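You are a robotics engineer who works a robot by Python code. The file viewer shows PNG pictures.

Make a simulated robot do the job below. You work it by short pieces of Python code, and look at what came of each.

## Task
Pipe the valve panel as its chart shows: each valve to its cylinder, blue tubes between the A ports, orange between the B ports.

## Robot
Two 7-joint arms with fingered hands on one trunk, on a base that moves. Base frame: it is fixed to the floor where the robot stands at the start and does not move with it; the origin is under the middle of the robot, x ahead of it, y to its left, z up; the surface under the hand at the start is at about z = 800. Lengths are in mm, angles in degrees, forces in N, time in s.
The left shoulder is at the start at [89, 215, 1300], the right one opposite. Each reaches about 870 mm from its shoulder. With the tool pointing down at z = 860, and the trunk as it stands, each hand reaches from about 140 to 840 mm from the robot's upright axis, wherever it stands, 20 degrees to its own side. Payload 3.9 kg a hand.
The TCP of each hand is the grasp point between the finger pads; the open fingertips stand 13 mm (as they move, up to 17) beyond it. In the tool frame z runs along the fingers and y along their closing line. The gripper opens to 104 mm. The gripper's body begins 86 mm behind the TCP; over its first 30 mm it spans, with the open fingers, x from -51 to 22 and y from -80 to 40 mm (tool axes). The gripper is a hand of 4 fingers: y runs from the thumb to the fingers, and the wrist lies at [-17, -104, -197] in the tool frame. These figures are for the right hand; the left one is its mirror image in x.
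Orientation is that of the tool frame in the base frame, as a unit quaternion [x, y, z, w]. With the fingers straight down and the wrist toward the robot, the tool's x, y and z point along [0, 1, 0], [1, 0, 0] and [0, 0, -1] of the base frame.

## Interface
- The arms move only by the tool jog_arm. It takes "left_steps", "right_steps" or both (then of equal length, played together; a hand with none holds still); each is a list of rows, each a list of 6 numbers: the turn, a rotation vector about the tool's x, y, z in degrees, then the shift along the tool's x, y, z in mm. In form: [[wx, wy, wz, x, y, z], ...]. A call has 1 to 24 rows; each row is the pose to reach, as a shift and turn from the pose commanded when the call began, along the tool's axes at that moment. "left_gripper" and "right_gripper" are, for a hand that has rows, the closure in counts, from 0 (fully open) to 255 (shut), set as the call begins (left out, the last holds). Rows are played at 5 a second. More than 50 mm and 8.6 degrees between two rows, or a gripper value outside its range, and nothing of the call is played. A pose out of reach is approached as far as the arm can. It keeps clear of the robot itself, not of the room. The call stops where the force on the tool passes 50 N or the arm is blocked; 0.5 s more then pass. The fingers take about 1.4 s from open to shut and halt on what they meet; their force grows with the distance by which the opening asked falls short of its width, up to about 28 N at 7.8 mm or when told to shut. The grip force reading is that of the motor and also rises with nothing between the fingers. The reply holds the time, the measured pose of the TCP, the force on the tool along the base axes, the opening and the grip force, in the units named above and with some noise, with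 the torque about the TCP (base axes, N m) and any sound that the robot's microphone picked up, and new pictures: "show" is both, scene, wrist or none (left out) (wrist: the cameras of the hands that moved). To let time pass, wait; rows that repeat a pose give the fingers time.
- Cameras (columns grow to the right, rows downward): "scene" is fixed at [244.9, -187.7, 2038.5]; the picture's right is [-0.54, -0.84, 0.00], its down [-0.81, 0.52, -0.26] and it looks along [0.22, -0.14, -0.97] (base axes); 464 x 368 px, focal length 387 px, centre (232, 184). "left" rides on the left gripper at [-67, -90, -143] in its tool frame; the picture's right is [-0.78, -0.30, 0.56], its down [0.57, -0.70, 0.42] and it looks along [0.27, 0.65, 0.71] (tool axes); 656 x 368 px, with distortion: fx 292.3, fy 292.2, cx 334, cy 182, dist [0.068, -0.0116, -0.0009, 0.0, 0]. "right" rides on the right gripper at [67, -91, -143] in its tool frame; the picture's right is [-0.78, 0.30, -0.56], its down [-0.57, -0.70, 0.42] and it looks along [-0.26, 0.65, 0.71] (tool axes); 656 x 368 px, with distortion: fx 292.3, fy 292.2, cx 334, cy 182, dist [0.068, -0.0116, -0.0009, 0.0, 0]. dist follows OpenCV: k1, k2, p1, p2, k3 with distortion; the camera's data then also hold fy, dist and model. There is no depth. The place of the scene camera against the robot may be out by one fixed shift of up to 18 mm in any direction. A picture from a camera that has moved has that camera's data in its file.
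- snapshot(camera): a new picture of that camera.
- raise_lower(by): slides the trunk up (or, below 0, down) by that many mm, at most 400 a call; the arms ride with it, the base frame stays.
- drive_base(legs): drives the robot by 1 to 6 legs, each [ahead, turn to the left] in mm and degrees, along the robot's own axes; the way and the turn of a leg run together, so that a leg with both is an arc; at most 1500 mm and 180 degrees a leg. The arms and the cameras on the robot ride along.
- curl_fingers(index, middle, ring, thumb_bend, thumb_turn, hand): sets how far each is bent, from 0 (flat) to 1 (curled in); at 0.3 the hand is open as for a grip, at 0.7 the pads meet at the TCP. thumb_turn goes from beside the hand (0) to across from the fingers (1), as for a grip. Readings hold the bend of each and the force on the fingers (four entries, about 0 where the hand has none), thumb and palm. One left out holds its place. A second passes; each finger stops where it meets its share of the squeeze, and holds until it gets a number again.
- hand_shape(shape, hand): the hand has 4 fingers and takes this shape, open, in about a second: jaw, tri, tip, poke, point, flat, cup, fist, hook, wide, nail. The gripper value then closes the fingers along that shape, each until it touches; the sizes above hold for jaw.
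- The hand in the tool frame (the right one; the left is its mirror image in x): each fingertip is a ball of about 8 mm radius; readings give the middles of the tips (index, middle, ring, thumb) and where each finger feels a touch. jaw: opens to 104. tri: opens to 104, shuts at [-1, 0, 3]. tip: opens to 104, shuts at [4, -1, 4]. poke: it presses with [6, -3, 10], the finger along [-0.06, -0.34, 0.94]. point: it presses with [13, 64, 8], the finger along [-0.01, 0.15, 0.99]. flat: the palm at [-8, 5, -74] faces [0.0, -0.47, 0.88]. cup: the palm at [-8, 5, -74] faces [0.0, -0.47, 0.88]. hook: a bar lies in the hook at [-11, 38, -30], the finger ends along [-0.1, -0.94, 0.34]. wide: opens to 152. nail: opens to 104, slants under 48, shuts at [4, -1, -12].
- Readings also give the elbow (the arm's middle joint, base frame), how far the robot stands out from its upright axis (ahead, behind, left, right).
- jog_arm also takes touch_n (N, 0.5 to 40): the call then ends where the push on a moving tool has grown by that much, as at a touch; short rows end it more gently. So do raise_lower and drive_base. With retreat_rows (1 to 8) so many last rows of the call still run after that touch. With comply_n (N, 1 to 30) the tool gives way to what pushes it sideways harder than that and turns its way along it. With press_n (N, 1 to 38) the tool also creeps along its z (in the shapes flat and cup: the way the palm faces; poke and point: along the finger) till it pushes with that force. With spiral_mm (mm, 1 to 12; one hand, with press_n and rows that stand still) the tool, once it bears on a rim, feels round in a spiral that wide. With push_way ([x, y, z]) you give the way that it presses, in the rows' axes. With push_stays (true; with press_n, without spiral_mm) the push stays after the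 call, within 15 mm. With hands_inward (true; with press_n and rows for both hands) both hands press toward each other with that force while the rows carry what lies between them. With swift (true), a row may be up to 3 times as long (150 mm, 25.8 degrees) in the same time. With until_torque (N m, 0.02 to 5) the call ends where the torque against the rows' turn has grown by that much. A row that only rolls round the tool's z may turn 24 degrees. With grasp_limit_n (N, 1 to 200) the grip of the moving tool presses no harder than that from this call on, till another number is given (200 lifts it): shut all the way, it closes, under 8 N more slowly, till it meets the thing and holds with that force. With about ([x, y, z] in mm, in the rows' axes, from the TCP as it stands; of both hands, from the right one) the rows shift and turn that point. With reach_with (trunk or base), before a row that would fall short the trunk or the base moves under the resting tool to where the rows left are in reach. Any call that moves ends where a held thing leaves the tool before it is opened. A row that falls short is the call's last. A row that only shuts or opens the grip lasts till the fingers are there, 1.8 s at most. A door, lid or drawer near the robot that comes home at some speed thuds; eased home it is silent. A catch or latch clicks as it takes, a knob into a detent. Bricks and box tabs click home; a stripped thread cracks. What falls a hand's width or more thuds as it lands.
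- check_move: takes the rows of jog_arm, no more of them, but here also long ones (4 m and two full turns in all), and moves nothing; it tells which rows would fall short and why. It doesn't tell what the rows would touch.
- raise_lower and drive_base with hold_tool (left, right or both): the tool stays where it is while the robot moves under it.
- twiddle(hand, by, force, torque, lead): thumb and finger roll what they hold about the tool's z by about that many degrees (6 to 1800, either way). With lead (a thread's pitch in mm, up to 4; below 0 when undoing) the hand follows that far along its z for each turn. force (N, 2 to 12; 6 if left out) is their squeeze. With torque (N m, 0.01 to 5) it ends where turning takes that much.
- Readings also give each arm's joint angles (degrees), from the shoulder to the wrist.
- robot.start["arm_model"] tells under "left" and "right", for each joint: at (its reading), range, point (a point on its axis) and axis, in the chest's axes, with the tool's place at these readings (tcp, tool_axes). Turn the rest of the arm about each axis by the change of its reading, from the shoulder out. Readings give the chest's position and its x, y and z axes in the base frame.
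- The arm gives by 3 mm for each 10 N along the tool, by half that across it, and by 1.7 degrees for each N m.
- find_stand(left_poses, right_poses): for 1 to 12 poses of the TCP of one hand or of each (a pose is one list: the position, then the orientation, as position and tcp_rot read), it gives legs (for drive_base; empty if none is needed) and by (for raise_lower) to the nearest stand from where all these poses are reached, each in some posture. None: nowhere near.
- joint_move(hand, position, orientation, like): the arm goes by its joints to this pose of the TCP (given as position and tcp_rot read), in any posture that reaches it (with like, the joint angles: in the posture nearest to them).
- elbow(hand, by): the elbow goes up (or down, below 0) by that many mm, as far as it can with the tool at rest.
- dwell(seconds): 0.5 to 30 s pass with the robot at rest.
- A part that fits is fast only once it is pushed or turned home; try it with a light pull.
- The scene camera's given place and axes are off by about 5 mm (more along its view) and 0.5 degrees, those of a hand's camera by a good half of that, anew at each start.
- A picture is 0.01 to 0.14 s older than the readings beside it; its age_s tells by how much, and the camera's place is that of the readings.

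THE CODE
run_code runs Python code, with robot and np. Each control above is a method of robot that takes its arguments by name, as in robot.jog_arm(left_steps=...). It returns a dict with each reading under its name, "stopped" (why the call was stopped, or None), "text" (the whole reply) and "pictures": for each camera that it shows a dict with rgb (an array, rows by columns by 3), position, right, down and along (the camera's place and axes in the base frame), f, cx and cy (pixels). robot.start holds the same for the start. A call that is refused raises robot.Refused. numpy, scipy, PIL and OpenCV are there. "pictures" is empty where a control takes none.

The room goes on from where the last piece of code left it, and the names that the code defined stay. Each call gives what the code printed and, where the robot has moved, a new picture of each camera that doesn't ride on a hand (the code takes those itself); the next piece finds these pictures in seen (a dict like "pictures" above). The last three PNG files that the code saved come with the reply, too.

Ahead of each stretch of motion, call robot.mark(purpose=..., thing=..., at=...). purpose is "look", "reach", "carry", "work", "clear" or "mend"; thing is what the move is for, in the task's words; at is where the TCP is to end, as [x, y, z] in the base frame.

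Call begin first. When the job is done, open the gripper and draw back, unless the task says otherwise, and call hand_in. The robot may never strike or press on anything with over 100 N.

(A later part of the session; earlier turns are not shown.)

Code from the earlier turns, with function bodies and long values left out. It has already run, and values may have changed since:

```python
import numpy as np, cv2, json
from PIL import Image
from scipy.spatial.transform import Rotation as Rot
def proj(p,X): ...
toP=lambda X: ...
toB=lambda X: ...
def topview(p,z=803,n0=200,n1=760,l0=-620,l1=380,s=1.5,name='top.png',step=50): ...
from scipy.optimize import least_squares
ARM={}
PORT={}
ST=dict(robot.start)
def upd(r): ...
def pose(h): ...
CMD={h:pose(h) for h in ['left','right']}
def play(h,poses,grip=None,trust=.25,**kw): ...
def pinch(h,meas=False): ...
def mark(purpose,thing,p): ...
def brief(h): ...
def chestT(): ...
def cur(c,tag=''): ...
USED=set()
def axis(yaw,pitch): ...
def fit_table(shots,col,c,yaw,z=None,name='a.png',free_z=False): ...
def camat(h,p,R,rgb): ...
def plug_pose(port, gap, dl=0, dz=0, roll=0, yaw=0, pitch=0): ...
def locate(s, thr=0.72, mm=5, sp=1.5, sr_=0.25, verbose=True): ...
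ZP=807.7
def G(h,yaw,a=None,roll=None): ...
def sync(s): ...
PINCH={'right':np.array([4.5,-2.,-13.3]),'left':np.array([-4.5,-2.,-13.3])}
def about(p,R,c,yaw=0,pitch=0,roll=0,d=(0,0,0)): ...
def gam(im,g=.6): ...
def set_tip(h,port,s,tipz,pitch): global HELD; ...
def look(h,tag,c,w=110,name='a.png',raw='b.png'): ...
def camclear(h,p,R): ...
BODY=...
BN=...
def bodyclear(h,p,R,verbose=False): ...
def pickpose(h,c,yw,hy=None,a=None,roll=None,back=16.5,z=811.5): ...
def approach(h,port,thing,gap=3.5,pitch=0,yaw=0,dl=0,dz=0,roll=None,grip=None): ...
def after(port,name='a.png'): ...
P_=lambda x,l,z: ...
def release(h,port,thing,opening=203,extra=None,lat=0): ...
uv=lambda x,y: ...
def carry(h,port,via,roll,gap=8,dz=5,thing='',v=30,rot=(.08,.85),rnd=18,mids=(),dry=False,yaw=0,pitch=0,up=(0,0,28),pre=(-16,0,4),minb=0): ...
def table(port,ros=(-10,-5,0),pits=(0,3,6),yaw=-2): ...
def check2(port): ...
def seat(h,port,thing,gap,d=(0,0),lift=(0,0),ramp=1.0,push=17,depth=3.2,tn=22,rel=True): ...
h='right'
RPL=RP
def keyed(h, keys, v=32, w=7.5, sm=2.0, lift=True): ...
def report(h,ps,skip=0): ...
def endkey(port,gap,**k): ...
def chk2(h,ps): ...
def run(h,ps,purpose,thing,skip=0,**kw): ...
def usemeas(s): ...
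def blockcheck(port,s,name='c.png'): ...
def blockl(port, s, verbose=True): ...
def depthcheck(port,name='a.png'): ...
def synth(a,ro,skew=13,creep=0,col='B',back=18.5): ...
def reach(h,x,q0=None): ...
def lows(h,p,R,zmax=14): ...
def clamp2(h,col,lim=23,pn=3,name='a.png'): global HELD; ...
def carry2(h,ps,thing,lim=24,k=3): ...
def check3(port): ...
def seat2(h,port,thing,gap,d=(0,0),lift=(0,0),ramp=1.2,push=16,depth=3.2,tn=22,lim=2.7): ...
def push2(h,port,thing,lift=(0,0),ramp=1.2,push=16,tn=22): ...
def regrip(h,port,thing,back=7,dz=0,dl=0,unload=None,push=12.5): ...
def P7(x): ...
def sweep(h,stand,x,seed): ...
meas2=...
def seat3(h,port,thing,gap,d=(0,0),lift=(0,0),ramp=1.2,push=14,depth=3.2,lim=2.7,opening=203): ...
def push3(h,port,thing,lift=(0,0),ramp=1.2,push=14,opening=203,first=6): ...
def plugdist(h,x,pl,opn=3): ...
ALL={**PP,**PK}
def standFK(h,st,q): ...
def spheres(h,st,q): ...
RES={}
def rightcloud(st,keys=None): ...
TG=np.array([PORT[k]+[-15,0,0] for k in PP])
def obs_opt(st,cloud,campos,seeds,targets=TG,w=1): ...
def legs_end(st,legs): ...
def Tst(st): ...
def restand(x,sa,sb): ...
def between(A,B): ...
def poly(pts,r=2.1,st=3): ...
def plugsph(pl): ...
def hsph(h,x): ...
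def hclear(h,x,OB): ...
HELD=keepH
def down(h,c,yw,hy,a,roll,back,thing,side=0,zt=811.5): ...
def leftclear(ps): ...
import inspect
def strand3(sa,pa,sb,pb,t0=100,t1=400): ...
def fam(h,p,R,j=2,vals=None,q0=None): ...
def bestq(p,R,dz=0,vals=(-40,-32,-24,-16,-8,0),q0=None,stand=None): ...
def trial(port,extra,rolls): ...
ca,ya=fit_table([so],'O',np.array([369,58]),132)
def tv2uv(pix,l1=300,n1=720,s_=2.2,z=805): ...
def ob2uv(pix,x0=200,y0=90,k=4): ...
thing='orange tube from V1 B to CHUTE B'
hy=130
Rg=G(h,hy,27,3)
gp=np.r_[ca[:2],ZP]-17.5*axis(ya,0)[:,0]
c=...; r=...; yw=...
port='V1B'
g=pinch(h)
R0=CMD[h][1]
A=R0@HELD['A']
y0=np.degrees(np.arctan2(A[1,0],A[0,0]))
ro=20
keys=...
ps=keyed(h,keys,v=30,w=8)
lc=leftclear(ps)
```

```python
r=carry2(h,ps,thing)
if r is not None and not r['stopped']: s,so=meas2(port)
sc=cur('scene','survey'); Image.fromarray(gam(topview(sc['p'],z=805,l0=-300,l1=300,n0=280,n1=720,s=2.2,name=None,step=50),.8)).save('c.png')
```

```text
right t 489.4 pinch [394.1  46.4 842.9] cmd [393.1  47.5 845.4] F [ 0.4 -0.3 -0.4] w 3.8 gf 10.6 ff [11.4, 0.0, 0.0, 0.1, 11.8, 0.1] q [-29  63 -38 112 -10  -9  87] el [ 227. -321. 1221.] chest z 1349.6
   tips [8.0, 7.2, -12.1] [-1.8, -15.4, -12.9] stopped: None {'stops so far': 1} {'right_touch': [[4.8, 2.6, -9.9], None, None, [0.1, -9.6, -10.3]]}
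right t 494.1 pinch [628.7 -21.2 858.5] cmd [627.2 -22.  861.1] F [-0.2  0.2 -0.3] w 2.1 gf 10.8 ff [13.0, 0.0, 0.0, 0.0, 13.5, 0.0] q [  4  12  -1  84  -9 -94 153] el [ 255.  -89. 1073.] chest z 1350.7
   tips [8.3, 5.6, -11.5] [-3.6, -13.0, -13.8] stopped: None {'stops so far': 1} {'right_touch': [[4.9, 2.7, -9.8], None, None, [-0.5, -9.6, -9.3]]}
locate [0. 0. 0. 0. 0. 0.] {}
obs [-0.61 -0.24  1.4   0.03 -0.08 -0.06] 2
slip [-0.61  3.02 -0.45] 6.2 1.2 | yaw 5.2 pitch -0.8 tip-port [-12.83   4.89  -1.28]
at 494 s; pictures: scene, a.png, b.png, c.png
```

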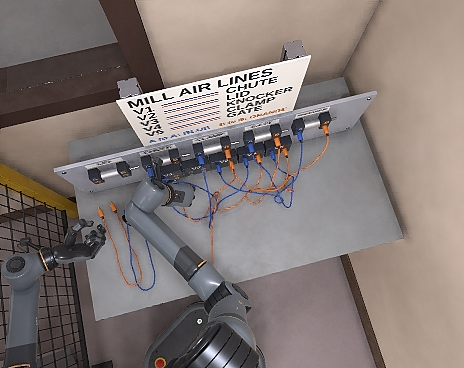

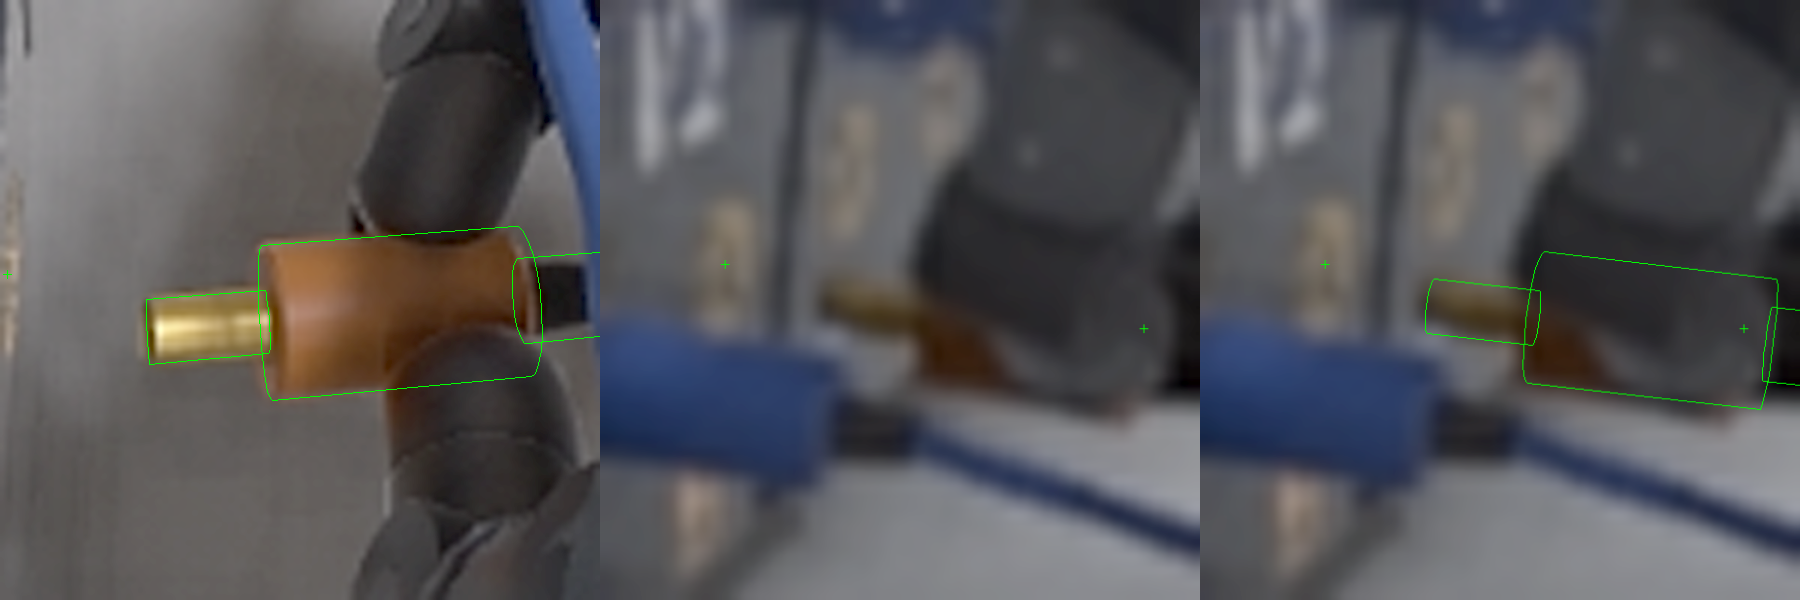

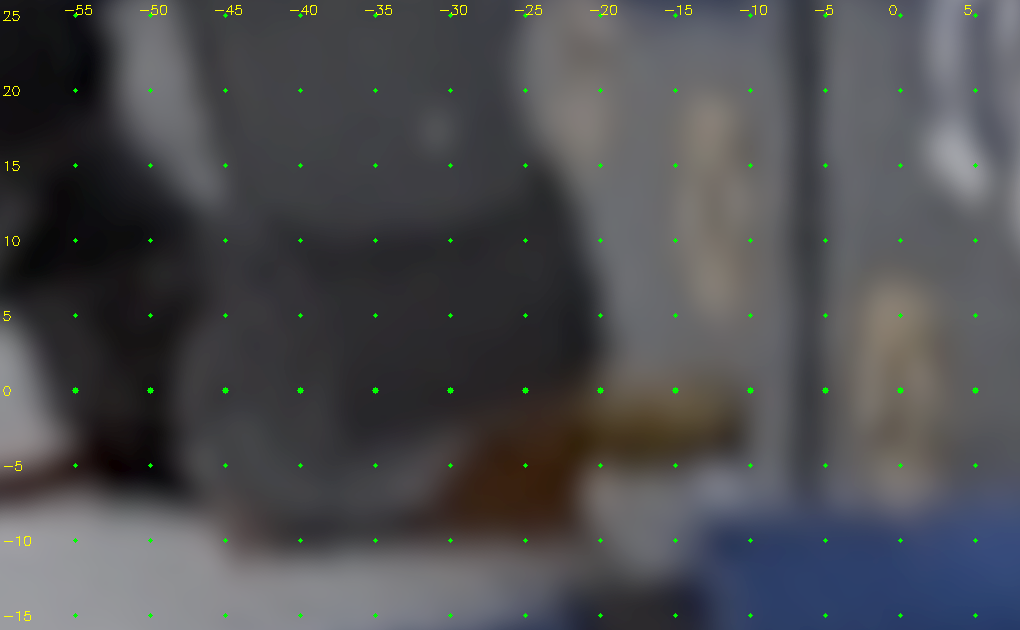

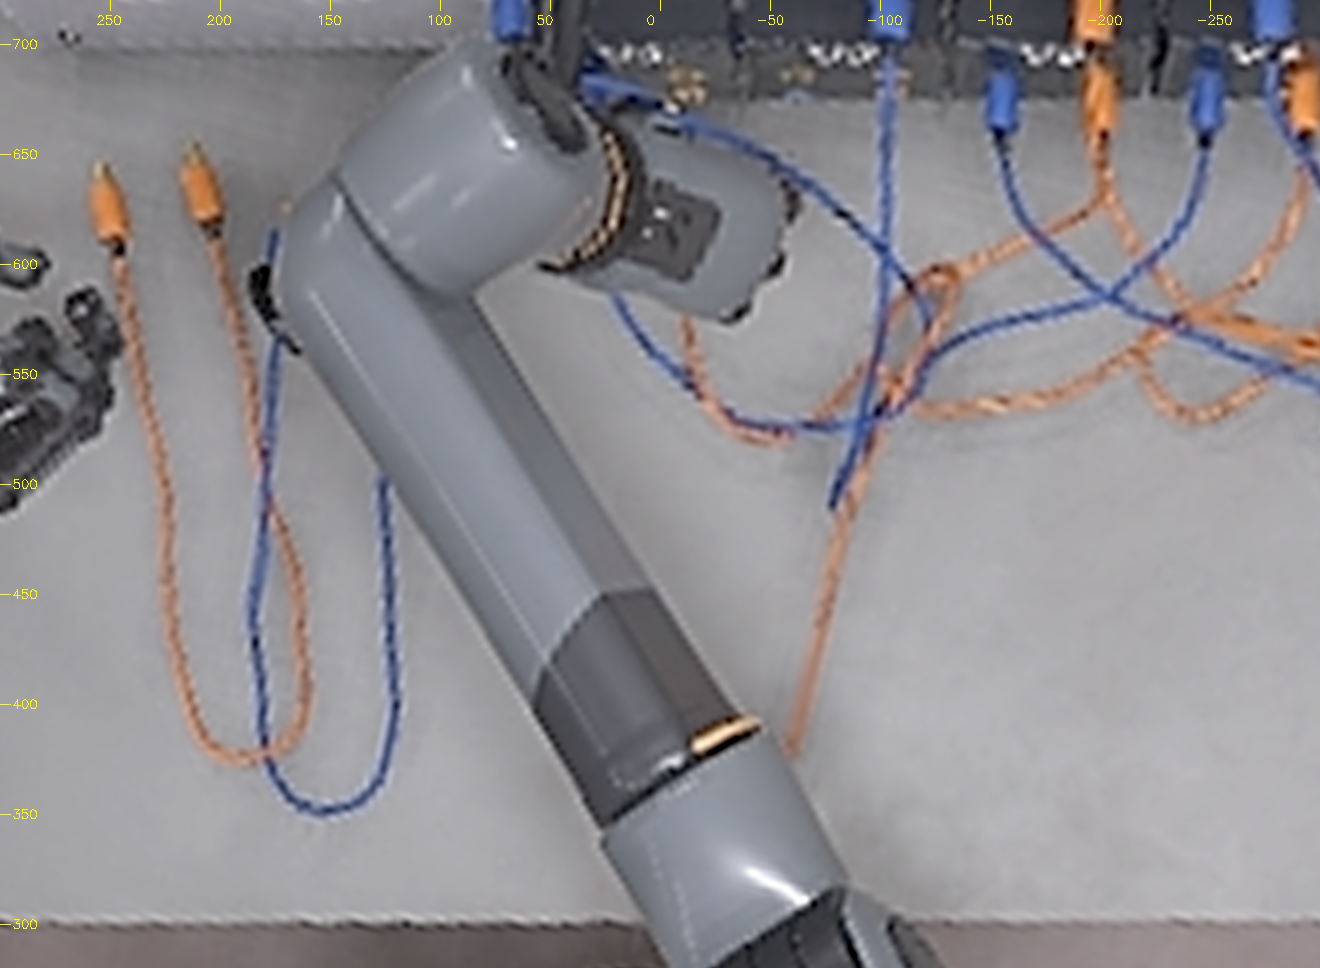

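```python
set_tip(h,port,s,-.5,4)
for ro in(17,20,24):
    p,R=plug_pose(port,-11,roll=ro,pitch=3,yaw=-1); bodyclear(h,p,R,True)
approach(h,port,thing,gap=4.5,pitch=3,yaw=-1,dl=-.2,dz=-.2,roll=20)
s,so=check3(port)
```

```text
tip-port [-12.84   5.03  -0.5 ] yaw 6.1 pitch 4.0 pinch in plug axes [-15.7  -1.2   4.8] d [ 0.8  -0.48  0.37]
plugs cuff -1 | panel thIP -1 | bench rPIP 51 | cam-plugs 48 cam-panel -8 wrist [ 607.   56. 1052.]
plugs cuff 3 | panel thIP -1 | bench rPIP 50 | cam-plugs 54 cam-panel -8 wrist [ 606.   46. 1056.]
plugs cuff 10 | panel thIP -1 | bench iDIP 50 | cam-plugs 62 cam-panel -8 wrist [ 606.   31. 1060.]
right t 494.8 pinch [636.6 -24.2 859.1] cmd [635.9 -23.4 860.1] F [-1.3 -0.2  1.1] w 2.0 gf 11.0 ff [12.4, 0.0, 0.1, 0.1, 10.7, 0.0] q [  8  11   2  80  -9 -96 158] el [ 266.  -72. 1072.] chest z 1350.7
   tips [8.3, 5.6, -11.5] [-3.6, -13.0, -13.8] stopped: None {'stops so far': 1} {'right_touch': [[3.8, 2.3, -9.0], None, None, [-1.4, -8.6, -9.2]]}
locate [0. 0. 0. 0. 0. 0.] {}
hand cam: tip-port [-4.07 -1.61 -0.98] yaw -3.6 cam-port [  7.  12. 164.]
free pitch -36.2 yaw -6.9 tip [-8.13 -1.24 -0.44]
at 495 s; pictures: scene, a.png, b.png
```

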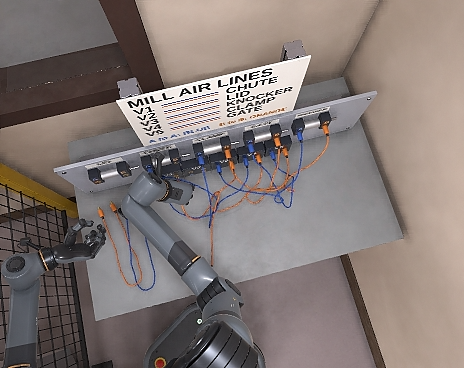

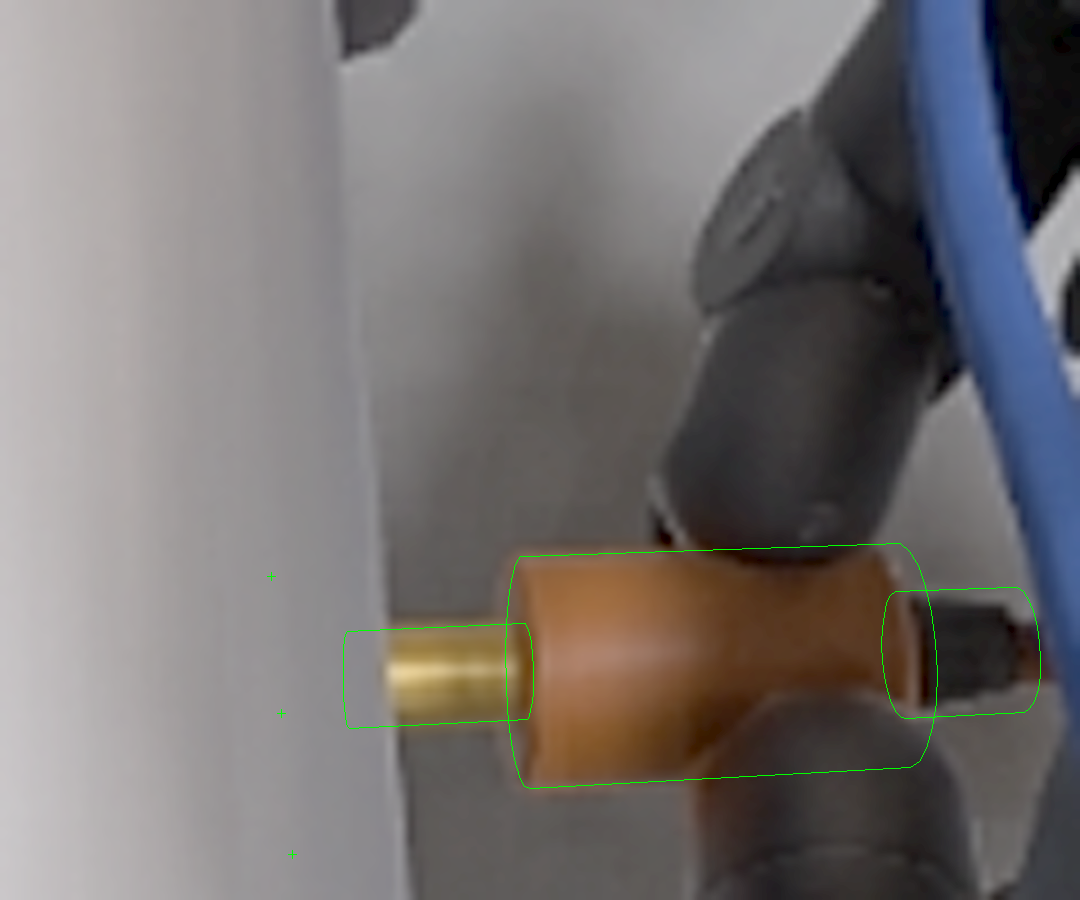

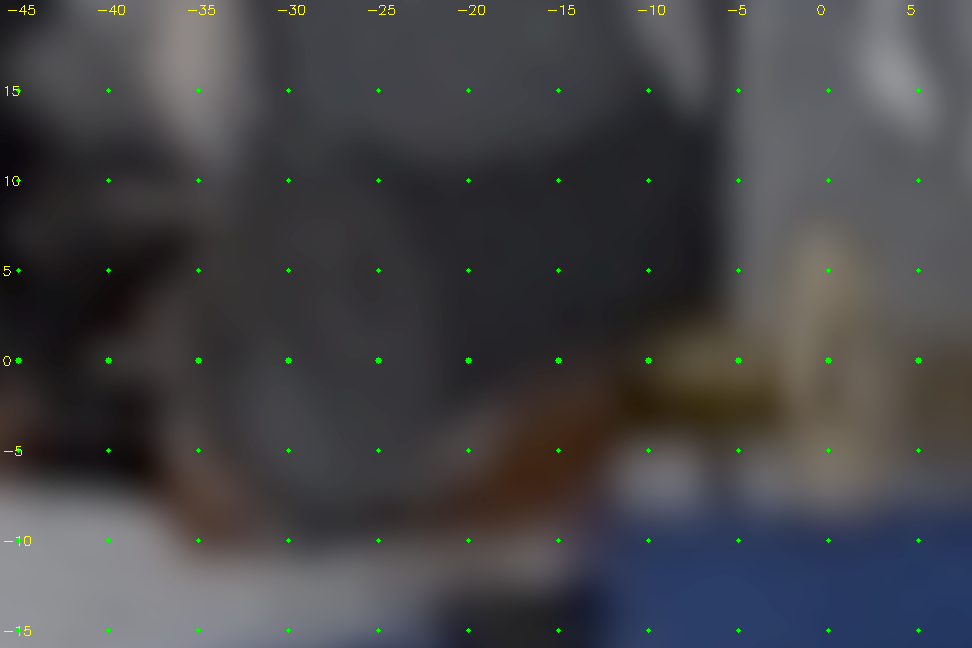

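```python
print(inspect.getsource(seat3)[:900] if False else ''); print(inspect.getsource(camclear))
p,R=CMD[h]; g=pinch(h)
for dy,dp in((0,0),(0,4),(3,4),(3,6),(4,8)):
    p1,R1=about(p,R,g,yaw=dy,pitch=dp,d=(15,0,2)); print(dy,dp,end=' '); bodyclear(h,p1,R1,True)
```

```text
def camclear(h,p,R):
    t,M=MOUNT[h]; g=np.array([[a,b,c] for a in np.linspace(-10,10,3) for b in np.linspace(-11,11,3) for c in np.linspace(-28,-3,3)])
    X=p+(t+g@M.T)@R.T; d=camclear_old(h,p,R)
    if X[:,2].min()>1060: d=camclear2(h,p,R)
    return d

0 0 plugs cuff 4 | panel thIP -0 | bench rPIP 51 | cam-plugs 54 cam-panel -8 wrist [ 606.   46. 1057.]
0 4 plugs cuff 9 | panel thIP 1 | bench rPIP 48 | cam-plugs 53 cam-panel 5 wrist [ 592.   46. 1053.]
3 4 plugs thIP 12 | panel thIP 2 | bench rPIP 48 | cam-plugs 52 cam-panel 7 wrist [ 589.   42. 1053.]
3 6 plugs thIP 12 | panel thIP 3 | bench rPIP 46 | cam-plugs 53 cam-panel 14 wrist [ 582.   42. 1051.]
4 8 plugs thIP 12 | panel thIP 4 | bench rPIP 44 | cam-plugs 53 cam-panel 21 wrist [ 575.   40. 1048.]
at 495 s; pictures: none, as the robot has not moved
```

```python
def feed3(h,thing,gap,d=(0,0),depth=3.2):
    F0=toP(ST[h+'_ft_force']); p,R=CMD[h]; o=np.array([0,d[0],d[1]]); mark('work',thing,p+[gap+11,d[0],d[1]])
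    xs=np.linspace(0,gap+depth,int(np.ceil((gap+depth)/2.0))+1)[1:]
    r=play(h,[(p+o+[x,0,0],R) for x in xs],touch_n=5,trust=0); F=toP(ST[h+'_ft_force']); print('F0',F0.round(1),'fed F',F.round(1),r['stopped'],'thumb',ST[h+'_fingertips'][3]); return r,F
r,F=feed3(h,thing,3.3,d=(.5,.5),depth=3.5); brief(h)
s,so=after(port)
```

```text
F0 [-1.3 -0.2  1.1] fed F [-2.3 -0.2 -1.3] None thumb [-3.6, -13.0, -13.8]
right t 496.1 pinch [642.6 -23.3 858.9] cmd [642.7 -22.9 860.6] F [-2.3 -0.2 -1.3] w 2.1 gf 16.9 ff [13.3, 0.1, 0.0, 0.0, 10.9, 0.0] q [  9  11   2  79  -9 -96 158] el [ 272.  -72. 1072.] chest z 1350.7
   tips [8.3, 5.6, -11.5] [-3.6, -13.0, -13.8] stopped: None {'stops so far': 1} {'right_touch': [[4.6, 2.0, -8.9], None, None, [-1.5, -8.4, -9.6]]}
at 496 s; pictures: scene, a.png
```

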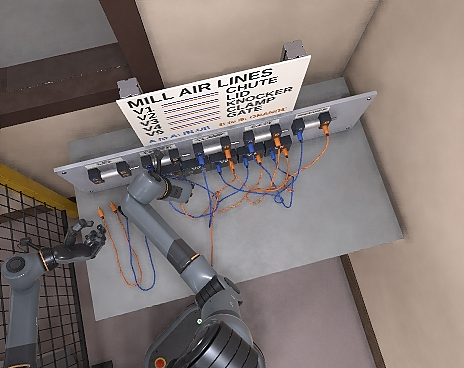

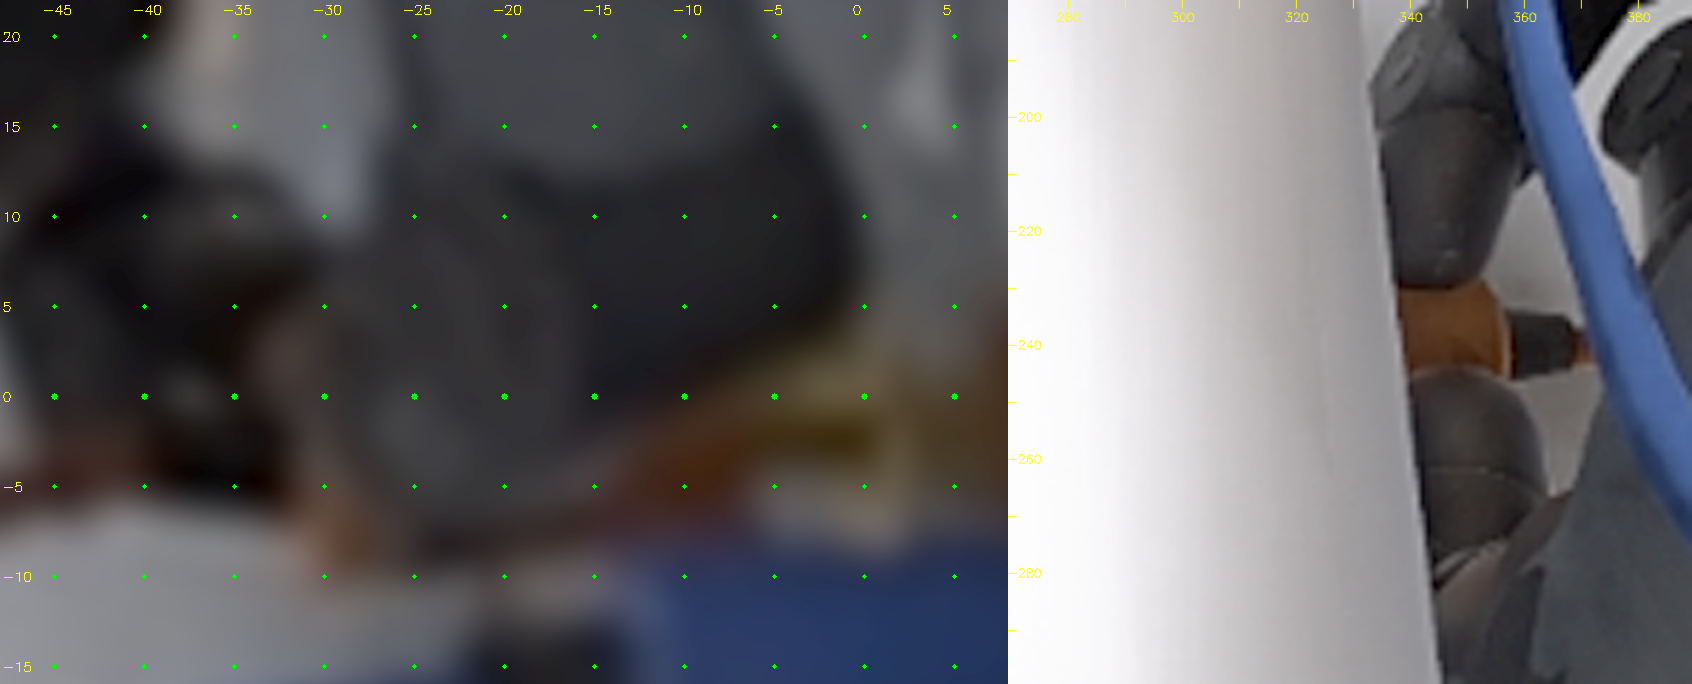

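```python
p,R=CMD[h]; g=pinch(h)
ps=[about(p,R,g,yaw=3*f,pitch=5.5*f,d=(2*f,0,2.6*min(1,1.4*f))) for f in(1/3,2/3,1)]
r=play(h,ps,trust=0); brief(h)
F=toP(ST[h+'_ft_force'])
if not r['stopped'] and F[0]>-7:
    ok=push3(h,port,thing,(0,0),1.2,13,203,first=4.5); print(ok)
s,so=after(port)
```

```text
right t 497.2 pinch [644.  -24.8 859.8] cmd [644.7 -22.9 863.2] F [-3.9 -1.3 -2.5] w 0.8 gf 24.3 ff [24.1, 0.0, 0.0, 0.1, 20.6, 0.1] q [  5  12   0  82 -11 -91 158] el [ 253.  -79. 1071.] chest z 1350.7
   tips [7.9, 7.4, -11.2] [-3.8, -13.2, -13.0] stopped: None {'stops so far': 1} {'right_touch': [[3.7, 3.3, -8.5], None, None, [-1.5, -8.0, -8.0]]}
at seal F [-7.1 -2.2 -1.9] ff [28.9, 0.0, 0.1, 0.1, 24.1, 0.0] None
STOP/short: None [-8.1 -3.9 -2.1]
right t 499.7 pinch [654.3 -25.6 861.1] cmd [662.2 -21.7 863.2] F [-17.2  -3.4  -0.6] w 0.0 gf 28.1 ff [30.2, 0.0, 0.0, 0.0, 25.2, 0.1] q [  7  12   1  79 -11 -91 158] el [ 269.  -78. 1072.] chest z 1351.0
   tips [8.1, 5.4, -11.0] [-5.6, -11.4, -12.8] stopped: None {'heard': 'snap', 'stops so far': 1} {'right_touch': [[4.3, 3.4, -8.2], None, None, [-2.6, -6.3, -7.9]]}
HEARD snap moved [ 4.9 -3.2 -2.1]
PULL [ 1.7 -3.  -0.9] pinch [652.9 -24.4 860.9]
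False
at 501 s; pictures: scene, a.png
```

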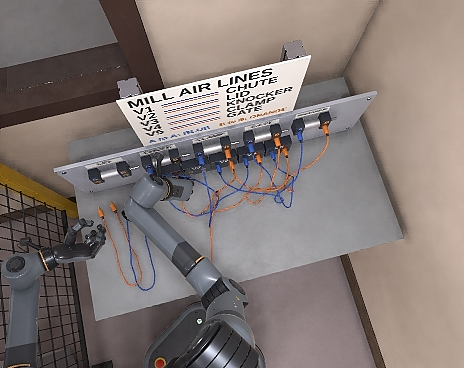

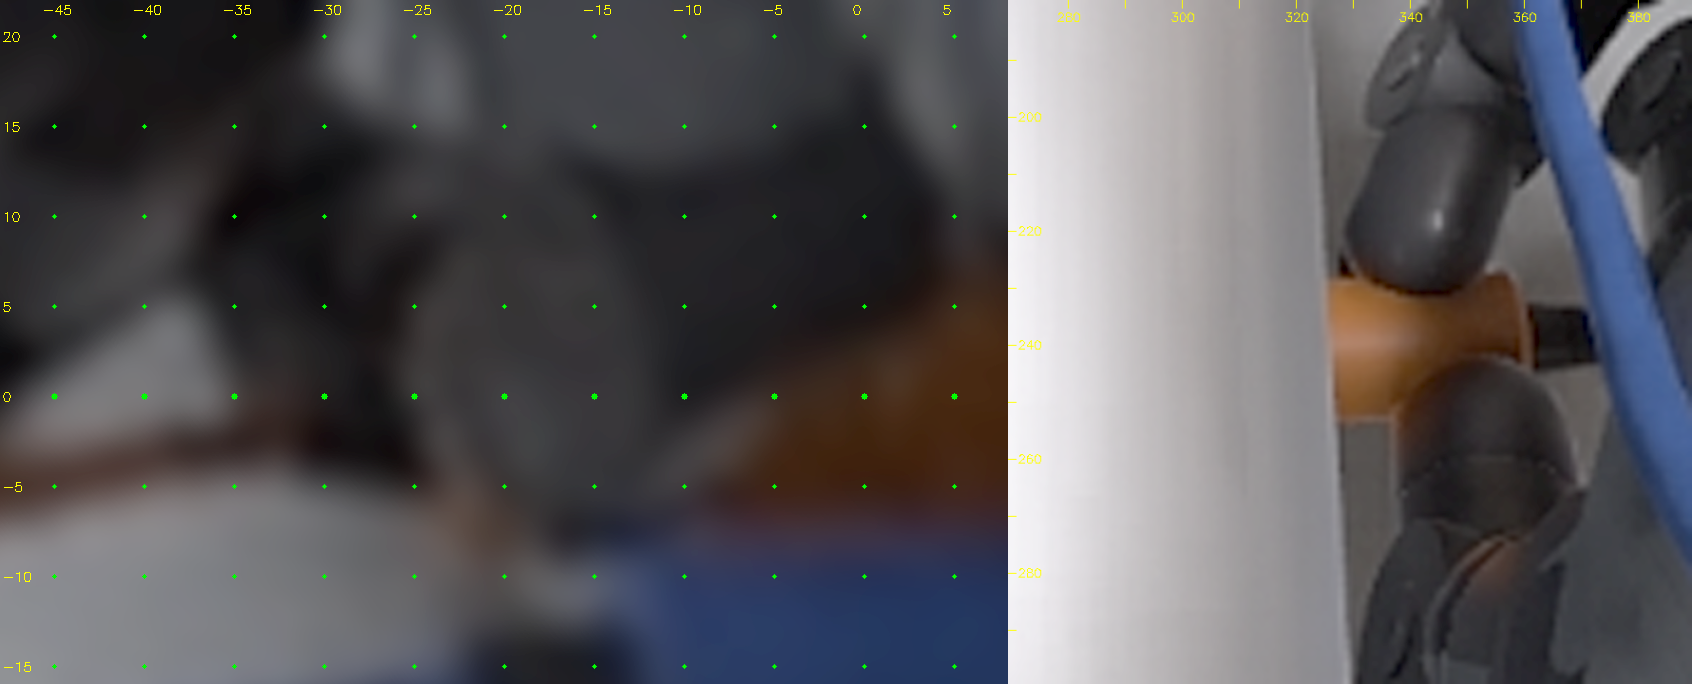

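```python
p,R=CMD[h]; g0=pinch(h,True)
r=play(h,[(p+[-1.5,-.5,0],R)]*2,trust=0); F=toP(ST[h+'_ft_force']); print(F,pinch(h,True)-g0)
if F[0]>2.5:
    p,R=CMD[h]; r=play(h,[(p+[1.5,0,0],R)],grip=203,trust=0); USED.add('V1B'); brief(h)
s,so=after(port)
sc=cur('scene','survey'); Image.fromarray(gam(topview(sc['p'],z=805,l0=-300,l1=300,n0=280,n1=720,s=2.2,name=None,step=50),.8)).save('c.png')
```

```text
[ 4.7 -0.4 -0.2] [-0.3 -0.2  0. ]
right t 502.0 pinch [652.4 -23.6 861.4] cmd [650.5 -23.4 863.2] F [ 0.1 -0.1 -0.3] w 15.1 gf 0.1 ff [0.0, 0.0, 0.0, 0.0, 0.1, 0.1] q [  6  12   0  81 -11 -91 158] el [ 264.  -82. 1074.] chest z 1350.1
   tips [7.8, 14.5, -11.5] [-1.0, -17.3, -12.9] stopped: None {'stops so far': 1} {}
at 502 s; pictures: scene, a.png, c.png
```

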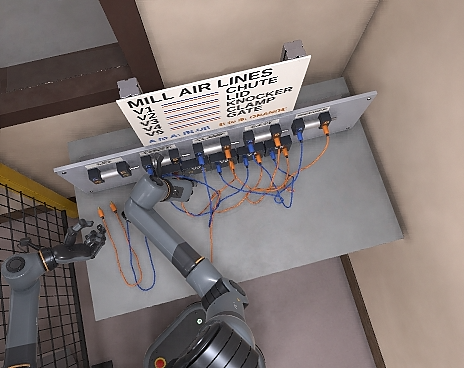

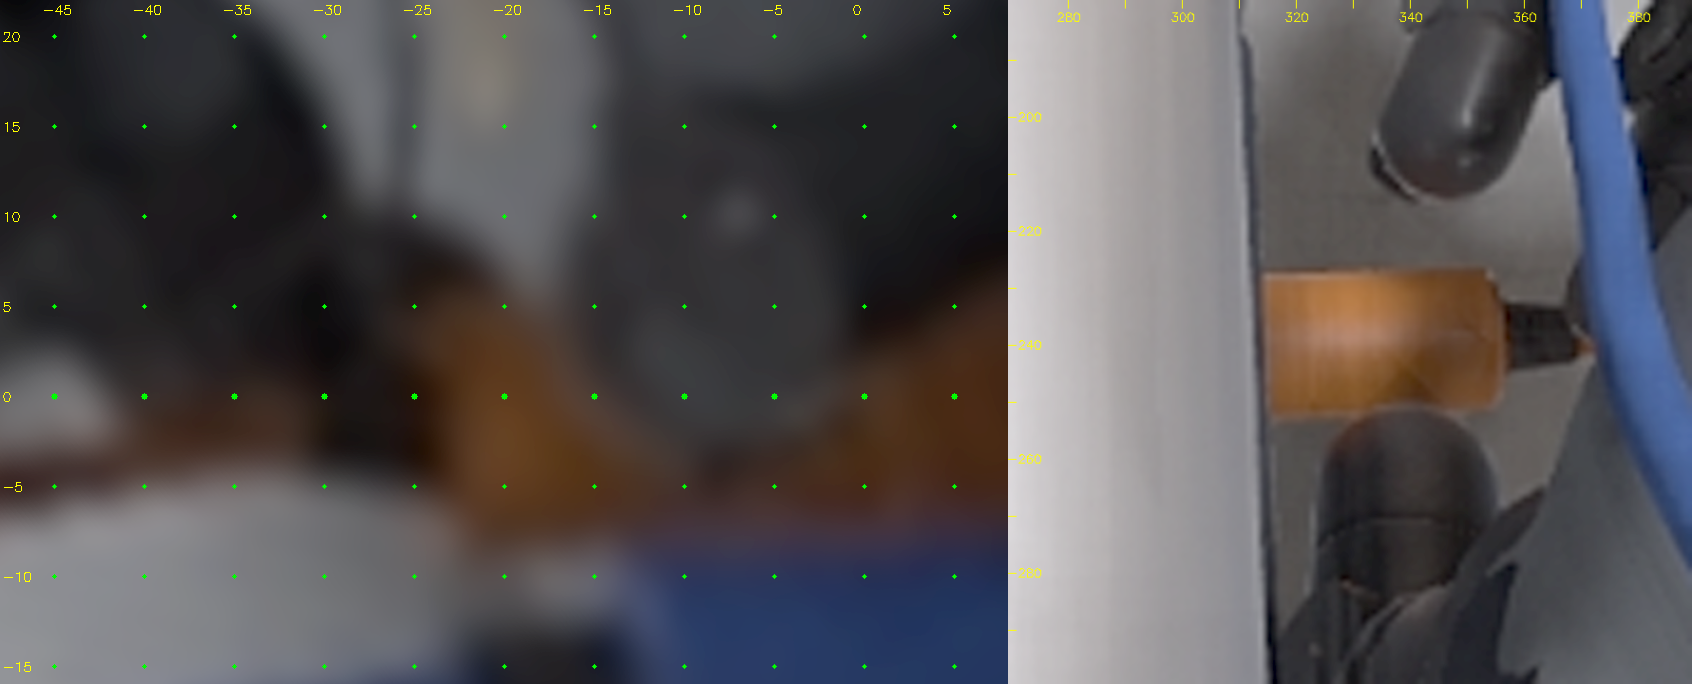

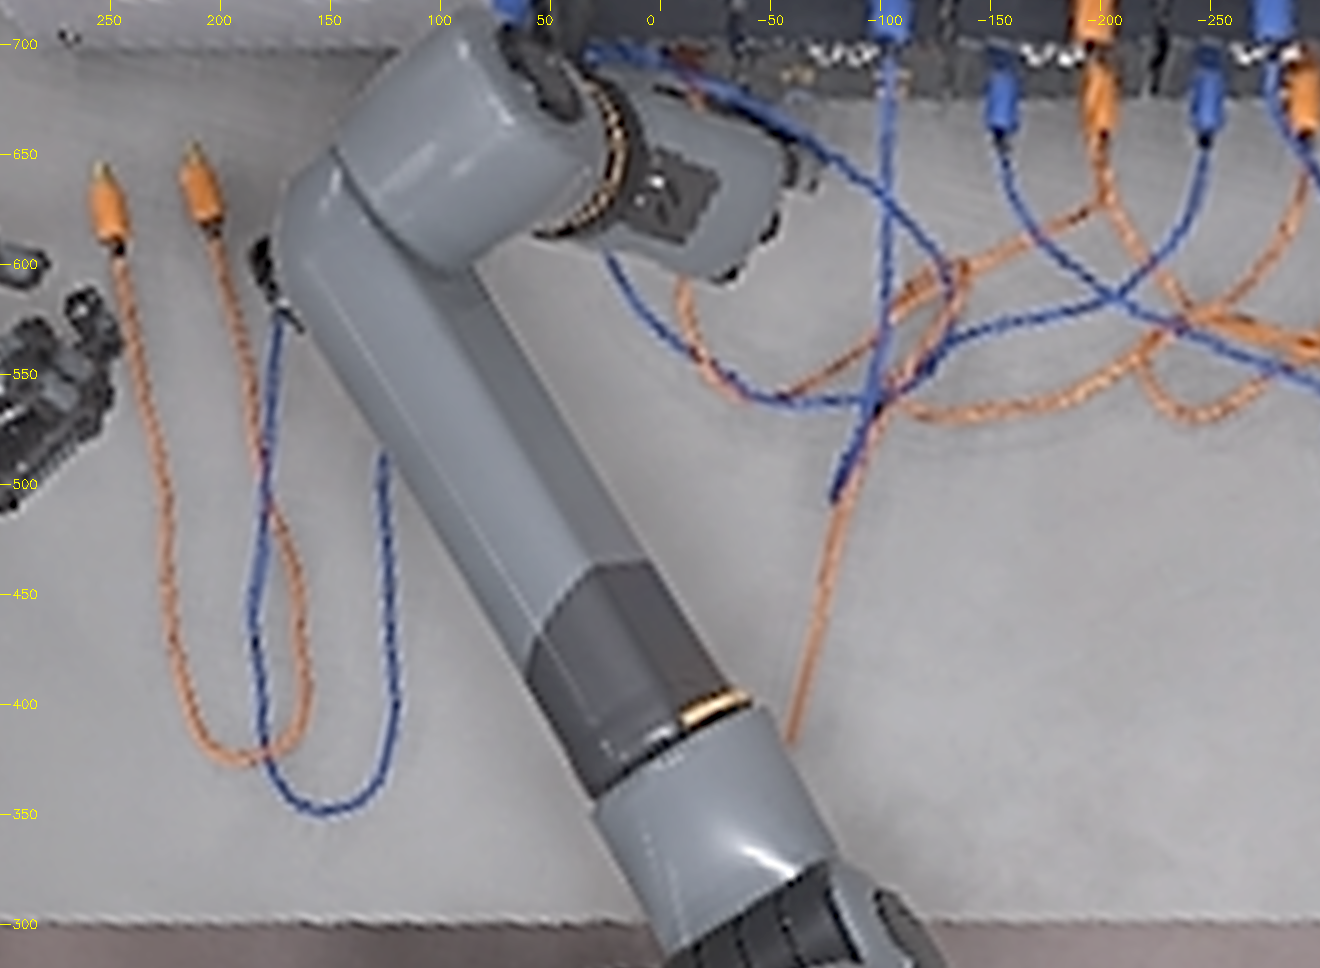

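```python
print(TG, RES.keys(), ALL if len(str(ALL))<400 else list(ALL))
stc=lambda:(chestT()[0][0],chestT()[0][1],np.degrees(np.arctan2(*chestT()[1][1::-1,0])),chestT()[0][2])
SL=spheres('left',stc(),np.array(ST['left_joint angles']))[0]; print('left lmax',(SL[:,1]+SL[:,3]).max(),'zmin',(SL[:,2]-SL[:,3]).min(), stc())
PL={'O1a':((636,253),8),'O1b':((645,212),14),'B1a':((616,171),-3),'B1b':((619,126),0)}
for k,(c_,y_) in PL.items():
    for dy in(-11,-3,5):
        p,R=pickpose(h,np.array(c_),y_,y_+dy,27,4,17.5); print(k,dy,end=' '); bodyclear(h,p,R,True); print('      ',reach(h,(p,R)))
```

```text
[[ 652.4   21.1  857.8]
 [ 652.2   39.9  977.2]
 [ 652.2  -20.9  857.8]
 [ 652.   -40.2  977.2]
 [ 652.1  -68.9  857.8]
 [ 652.7  189.9  977.2]
 [ 652.  -110.9  857.8]
 [ 652.5  109.8  977.2]] dict_keys([(48, 5, 36, 1350), (0, 10, 36, 1350), (-40, 14, 38, 1320), (-7, 88, 44, 1330), (0, 100, 30, 1330), (20, 60, 30, 1340), (np.float64(-1.0), np.float64(93.7), np.float64(31.3), np.float64(1350.0))]) ['V1A', 'CHUTEA', 'V1B', 'CHUTEB', 'V2A', 'LIDA', 'V2B', 'LIDB', 'B2a', 'B2b', 'O3a', 'O3b', 'B1a', 'B1b', 'O1a', 'O1b']
left lmax 454.5209741226214 zmin 913.7311363897624 (np.float64(2.9405927416588096), np.float64(91.5915002297031), np.float64(31.4025832631546), np.float64(1350.1))
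O1a -11 plugs iP 170 | panel wrist 53 | bench rPIP 2 | cam-plugs 274 cam-panel 64 wrist [521. 347. 972.]
       ('right hand would fall short: row 1, 2 (row 1: the arm would meet the other arm; short by 184.0 mm and 19.0 degrees; the last pose is in reach with the trunk moved by -150', array([  59,   -5, -125,   17,   86,  -74,  171,   54]), 61)
O1a -3 plugs iP 167 | panel wrist 53 | bench rPIP 2 | cam-plugs 275 cam-panel 74 wrist [509. 332. 972.]
       ('right hand would fall short: row 1, 2 (row 1: the arm would meet the other arm; short by 183.0 mm and 24.0 degrees; the last pose is in reach with the trunk moved by -150', array([ 42,  -7, -30,  19, -18, -78, 170,   0]), 61)
O1a 5 plugs iP 165 | panel wrist 53 | bench rPIP 2 | cam-plugs 274 cam-panel 85 wrist [498. 316. 972.]
       ('right hand would fall short: row 1, 2 (row 1: the arm would meet the other arm; short by 180.0 mm and 27.0 degrees; the last pose is in reach with the trunk moved by -150', array([ 33,  -3, -33,  34, -22, -79, 163,   0]), 61)
O1b -11 plugs iP 124 | panel wrist 53 | bench rPIP 2 | cam-plugs 231 cam-panel 62 wrist [521. 293. 972.]
       ('right hand would fall short: row 1, 2 (row 1: the arm would meet the other arm; short by 144.0 mm and 20.0 degrees; the last pose is in reach with the trunk moved by -150', array([ 32,  -1, -28,  35, -21, -83, 167,   0]), 61)
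O1b -3 plugs iP 122 | panel wrist 53 | bench rPIP 2 | cam-plugs 230 cam-panel 73 wrist [510. 278. 972.]
       ('right hand would fall short: row 1, 2 (row 1: the arm would meet the other arm; short by 140.0 mm and 24.0 degrees; the last pose is in reach with the trunk moved by -150', array([ 27,   2, -30,  44, -23, -81, 160,   0]), 61)
O1b 5 plugs iP 121 | panel iPIP 48 | bench rPIP 2 | cam-plugs 229 cam-panel 83 wrist [501. 260. 972.]
       ('right hand would fall short: row 1, 2 (row 1: the arm would meet the other arm; short by 137.0 mm and 28.0 degrees; the last pose is in reach with the trunk moved by -100', array([ 23,   5, -32,  51, -24, -78, 154,   0]), 61)
B1a -11 plugs iPIP 109 | panel wrist 53 | bench rPIP 2 | cam-plugs 195 cam-panel 57 wrist [521. 285. 972.]
       ('right hand would fall short: row 1, 2 (row 1: the arm would meet the other arm; short by 122.0 mm and 13.0 degrees; the last pose is in reach with the trunk moved by -100', array([ 30, -11,   0,  34, -43, -88, 171,   4]), 61)
B1a -3 plugs iP 104 | panel wrist 53 | bench rPIP 2 | cam-plugs 198 cam-panel 67 wrist [506. 273. 972.]
       ('right hand would fall short: row 1, 2 (row 1: the arm would meet the other arm; short by 120.0 mm and 16.0 degrees; the last pose is in reach with the trunk moved by -100', array([ 24,  -1, -25,  46, -24, -91, 170,   0]), 61)
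B1a 5 plugs iP 100 | panel wrist 53 | bench rPIP 2 | cam-plugs 200 cam-panel 76 wrist [493. 259. 972.]
       ('right hand would fall short: row 1, 2 (row 1: the arm would meet the other arm; short by 117.0 mm and 19.0 degrees; the last pose is in reach with the trunk moved by -100', array([ 20,   2, -27,  53, -25, -89, 164,   0]), 61)
B1b -11 plugs iPIP 68 | panel wrist 53 | bench rPIP 2 | cam-plugs 150 cam-panel 42 wrist [518. 235. 972.]
       ('right hand would fall short: row 1, 2 (row 1: the arm would meet the other arm; short by 83.0 mm and 12.0 degrees; the last pose is in reach with the trunk moved by -100.', array([ 20,   2, -21,  52, -24, -93, 170,   0]), 61)
B1b -3 plugs iP 63 | panel wrist 53 | bench rPIP 2 | cam-plugs 154 cam-panel 53 wrist [504. 222. 972.]
       ('right hand would fall short: row 1, 2 (row 1: the arm would meet the other arm; short by 79.0 mm and 14.0 degrees; the last pose is in reach with the trunk moved by -100.', array([ 16,   4, -24,  58, -26, -90, 164,   0]), 61)
B1b 5 plugs iP 57 | panel wrist 53 | bench rPIP 2 | cam-plugs 156 cam-panel 63 wrist [491. 208. 972.]
       ('right hand would fall short: row 1, 2 (row 1: the arm would meet the other arm; short by 70.0 mm and 15.0 degrees; the last pose is in reach with the trunk moved by -100.', array([ 12,   7, -26,  63, -27, -87, 159,   0]), 61)
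at 502 s; pictures: scene
```

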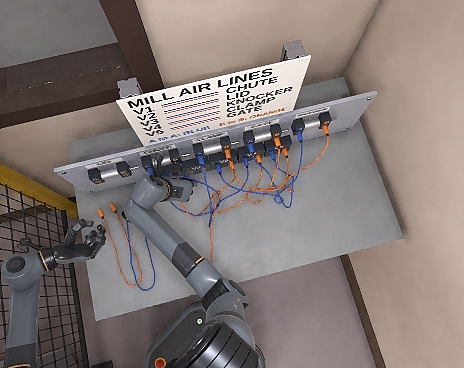

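```python
st0=stc()
def rq(p,R,dz,j3=-18):
    o=bestq(p,R,dz,vals=(-32,-24,-16,-8,0)); return [q for m,q in o if m>-3]
cloud=[]
HELDs=dict(HELD); HELD=dict(HELD,A=Rot.from_matrix(HELD['A']).as_matrix())
for k,(c_,y_) in PL.items():
    for up in(0,35):
        p,R=pickpose(h,np.array(c_),y_,y_+2,27,4,17.5); p=p+[0,0,up]
        for q in rq(p,R,-40)[::2]: cloud.append(spheres('right',st0[:3]+(st0[3]-40,),q)[0])
for k in('LIDA','LIDB'):
    for gap in(-11,30):
        p,R=plug_pose(k,gap,roll=10,pitch=4,yaw=3)
        for q in rq(p,R,45)[::2]: cloud.append(spheres('right',st0[:3]+(st0[3]+45,),q)[0])
print(len(cloud)); cloud=np.vstack(cloud); print((cloud[:,1]+cloud[:,3]).max())
TG2=np.array([PORT[k]-[14,0,0] for k in('V2A','V2B','LIDA','LIDB','CHUTEB')])
def obs_opt2(st,cloud,campos,seeds,targets,lmax=525,cl=32,w=1,sg=(20,50,25)):
    lo,hi=ARM['left']['rng'].T; ql=np.array(ST['left_joint angles'])
    def res(q,v=False):
        S,p,R=spheres('left',st,q); pc=camat('left',p,R,None); uv_=proj(pc,toB(targets)); cp=toP(pc['position']); uu=uv_[:,0]-334
        D=(np.linalg.norm(S[:,None,:3]-cloud[None,:,:3],axis=2)-S[:,None,3]-cloud[None,:,3]).min(1); m=np.minimum(q-lo,hi-q)
        if v: print('cam',cp.round(),'pinch',(p+R@PINCH['left']).round(),'q',q.round(),'clear %.0f'%D.min(),'lmax %.0f nmax %.0f zmin %.0f'%((S[:,1]+S[:,3]).max(),(S[:,0]+S[:,3]).max(),(S[:,2]-S[:,3]).min()),'\n',uv_.round().astype(int).tolist())
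        return np.r_[(cp-campos)/sg,np.maximum(0,60-uu)/5,np.maximum(0,uu-290)/10,np.maximum(0,abs(uv_[:,1]-184)-160)/5,np.maximum(0,cl-D)/3,np.maximum(0,S[:,1]+S[:,3]-lmax)/3,np.maximum(0,S[:,0]+S[:,3]-640)/4,np.maximum(0,845-S[:,2]+S[:,3])/4,np.maximum(0,10-m)/2,(q-ql)/60*w]
    out=[least_squares(res,s_,diff_step=1e-3,max_nfev=40) for s_ in seeds]; out.sort(key=lambda o:o.cost)
    for o in out[:3]: print('cost %.1f'%o.cost,end=' '); res(o.x,True)
    return [o.x for o in out]
ql=np.array(ST['left_joint angles']); rs=np.random.RandomState(0)
QO=obs_opt2(st0,cloud,np.array([550,470,990]),[ql]+[ql+rs.randn(7)*25 for i in range(5)],TG2)
```

```text
32
376.3212261588264
cost 25.1 cam [ 444.  439. 1083.] pinch [ 344.  522. 1195.] q [  10.   -8.  -27.   89.   39.   96. -116.] clear 29 lmax 527 nmax 470 zmin 997 
 [[501, 271], [516, 273], [425, 344], [478, 344], [553, 345]]
cost 41.8 cam [ 380.  479. 1034.] pinch [ 432.  331. 1101.] q [  3.  10. -16.  86. -72.  73. -48.] clear 27 lmax 530 nmax 438 zmin 977 
 [[405, 23], [394, 28], [498, 86], [451, 89], [398, 91]]
cost 47.0 cam [ 455.  424. 1189.] pinch [ 419.  320. 1058.] q [  23.   17.  -18.   94. -125.  101.  -68.] clear 29 lmax 530 nmax 479 zmin 1016 
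 [[543, 282], [544, 298], [631, 202], [621, 264], [610, 346]]
at 502 s; pictures: none, as the robot has not moved
```

```python
cl_pick=[]; cl_lid=[]
for k,(c_,y_) in PL.items():
    for up in(0,40,90):
        p,R=pickpose(h,np.array(c_),y_,y_+2,27,4,17.5); p=p+[-up/2,0,up]
        for q in rq(p,R,-40)[::2]: cl_pick.append(spheres('right',st0[:3]+(st0[3]-40,),q)[0])
for k in('LIDA','LIDB'):
    for gap in(-11,30):
        p,R=plug_pose(k,gap,roll=10,pitch=4,yaw=3)
        for q in rq(p,R,45)[::2]: cl_lid.append(spheres('right',st0[:3]+(st0[3]+45,),q)[0])
cl_pick=np.vstack(cl_pick); cl_lid=np.vstack(cl_lid)
def away(st,cloud,seeds,lmax=530,cl=35,q0=None):
    lo,hi=ARM['left']['rng'].T; ql=np.array(ST['left_joint angles']) if q0 is None else q0; S0,p0,R0=spheres('left',st0,ql)
    def res(q,v=False):
        S,p,R=spheres('left',st,q); D=(np.linalg.norm(S[:,None,:3]-cloud[None,:,:3],axis=2)-S[:,None,3]-cloud[None,:,3]).min(1); m=np.minimum(q-lo,hi-q); rv_=np.degrees(Rot.from_matrix(R@R0.T).as_rotvec())
        if v: print('pinch',(p+R@PINCH['left']).round(),'rot',rv_.round(),'q',q.round(),'clear %.0f'%D.min(),'lmax %.0f nmax %.0f zmin %.0f'%((S[:,1]+S[:,3]).max(),(S[:,0]+S[:,3]).max(),(S[:,2]-S[:,3]).min()))
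        return np.r_[(p-p0)/100,rv_/25,np.maximum(0,cl-D)/3,np.maximum(0,S[:,1]+S[:,3]-lmax)/3,np.maximum(0,S[:,0]+S[:,3]-640)/4,np.maximum(0,830-S[:,2]+S[:,3])/4,np.maximum(0,10-m)/2,(q-ql)/40]
    out=[least_squares(res,s_,diff_step=1e-3,max_nfev=60) for s_ in seeds]; out.sort(key=lambda o:o.cost)
    for o in out[:4]: print('cost %.1f'%o.cost,end=' '); res(o.x,True)
    return [o.x for o in out]
QA=away(st0[:3]+(st0[3]-40,),cl_pick,[ql,ql+[25,0,0,0,0,0,0],ql+[-25,10,0,40,0,0,0],ql+[-15,10,0,0,0,0,0]]+[ql+rs.randn(7)*25 for i in range(4)])
QL=obs_opt2(st0[:3]+(st0[3]+45,),cl_lid,np.array([580,470,970]),[ql]+[ql+rs.randn(7)*15 for i in range(2)],TG2[2:])
pL,RL=pose('left'); print(pL,RL.round(2))
```

```text
cost 2.9 pinch [ 626.  219. 1171.] rot [  9. -15.   1.] q [ 57.   7. -33.  52. -82.  68. -51.] clear 35 lmax 488 nmax 640 zmin 1110
cost 4.0 pinch [367. 264. 860.] rot [ -3.  32. -13.] q [ 23.  11. -30.  49. -92. 100. -47.] clear 35 lmax 513 nmax 436 zmin 830
cost 4.7 pinch [374. 323. 890.] rot [-1. 11. 25.] q [  2.  32. -36.  86. -76.  52. -46.] clear 35 lmax 514 nmax 384 zmin 843
cost 5.0 pinch [623. 389. 897.] rot [ 40. -27.  21.] q [ 41.  10. -43.  36. -79.  30. -91.] clear 34 lmax 530 nmax 631 zmin 844
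cost 1.6 cam [556. 440. 998.] pinch [545. 278. 945.] q [ 51.  -0. -49.  12. -71.  70. -79.] clear 57 lmax 497 nmax 579 zmin 896 
 [[461, 344], [428, 343], [396, 343]]
cost 1.7 cam [554. 435. 997.] pinch [542. 270. 953.] q [ 51.  -1. -41.  12. -79.  75. -72.] clear 49 lmax 494 nmax 578 zmin 908 
 [[462, 343], [427, 337], [394, 332]]
cost 1.8 cam [554. 433. 997.] pinch [541. 268. 953.] q [ 51.  -0. -45.  13. -75.  74. -71.] clear 47 lmax 492 nmax 578 zmin 907 
 [[463, 344], [427, 339], [394, 334]]
[552.  207.5 973.2] [[-0.7 -0.4  0.6]
 [-0.4 -0.5 -0.8]
 [ 0.6 -0.8  0.1]]
at 502 s; pictures: none, as the robot has not moved
```

```python
print(list(zip(BN,BODY.round().astype(int).tolist())))
```

```text
[('thIP', [0, -31, -22, 10]), ('thD', [0, -22, -17, 8]), ('thM', [3, -48, -50, 12]), ('thB', [0, -45, -75, 17]), ('iDIP', [9, 23, -21, 8]), ('iPIP', [10, 42, -36, 10]), ('mPIP', [-11, 32, -33, 10]), ('mDIP', [-11, 5, -35, 9]), ('rPIP', [-33, 28, -36, 10]), ('rDIP', [-32, 5, -38, 9]), ('iP', [11, 42, -55, 11]), ('iMCP', [11, 35, -80, 13]), ('mP', [-11, 35, -60, 11]), ('rP', [-34, 33, -60, 11]), ('rMCP', [-38, 25, -85, 14]), ('palm1', [-14, 5, -100, 36]), ('palm2', [-14, -35, -120, 38]), ('cuff', [-16, -70, -155, 36]), ('wrist', [-17, -104, -197, 46])]
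at 502 s; pictures: none, as the robot has not moved
```

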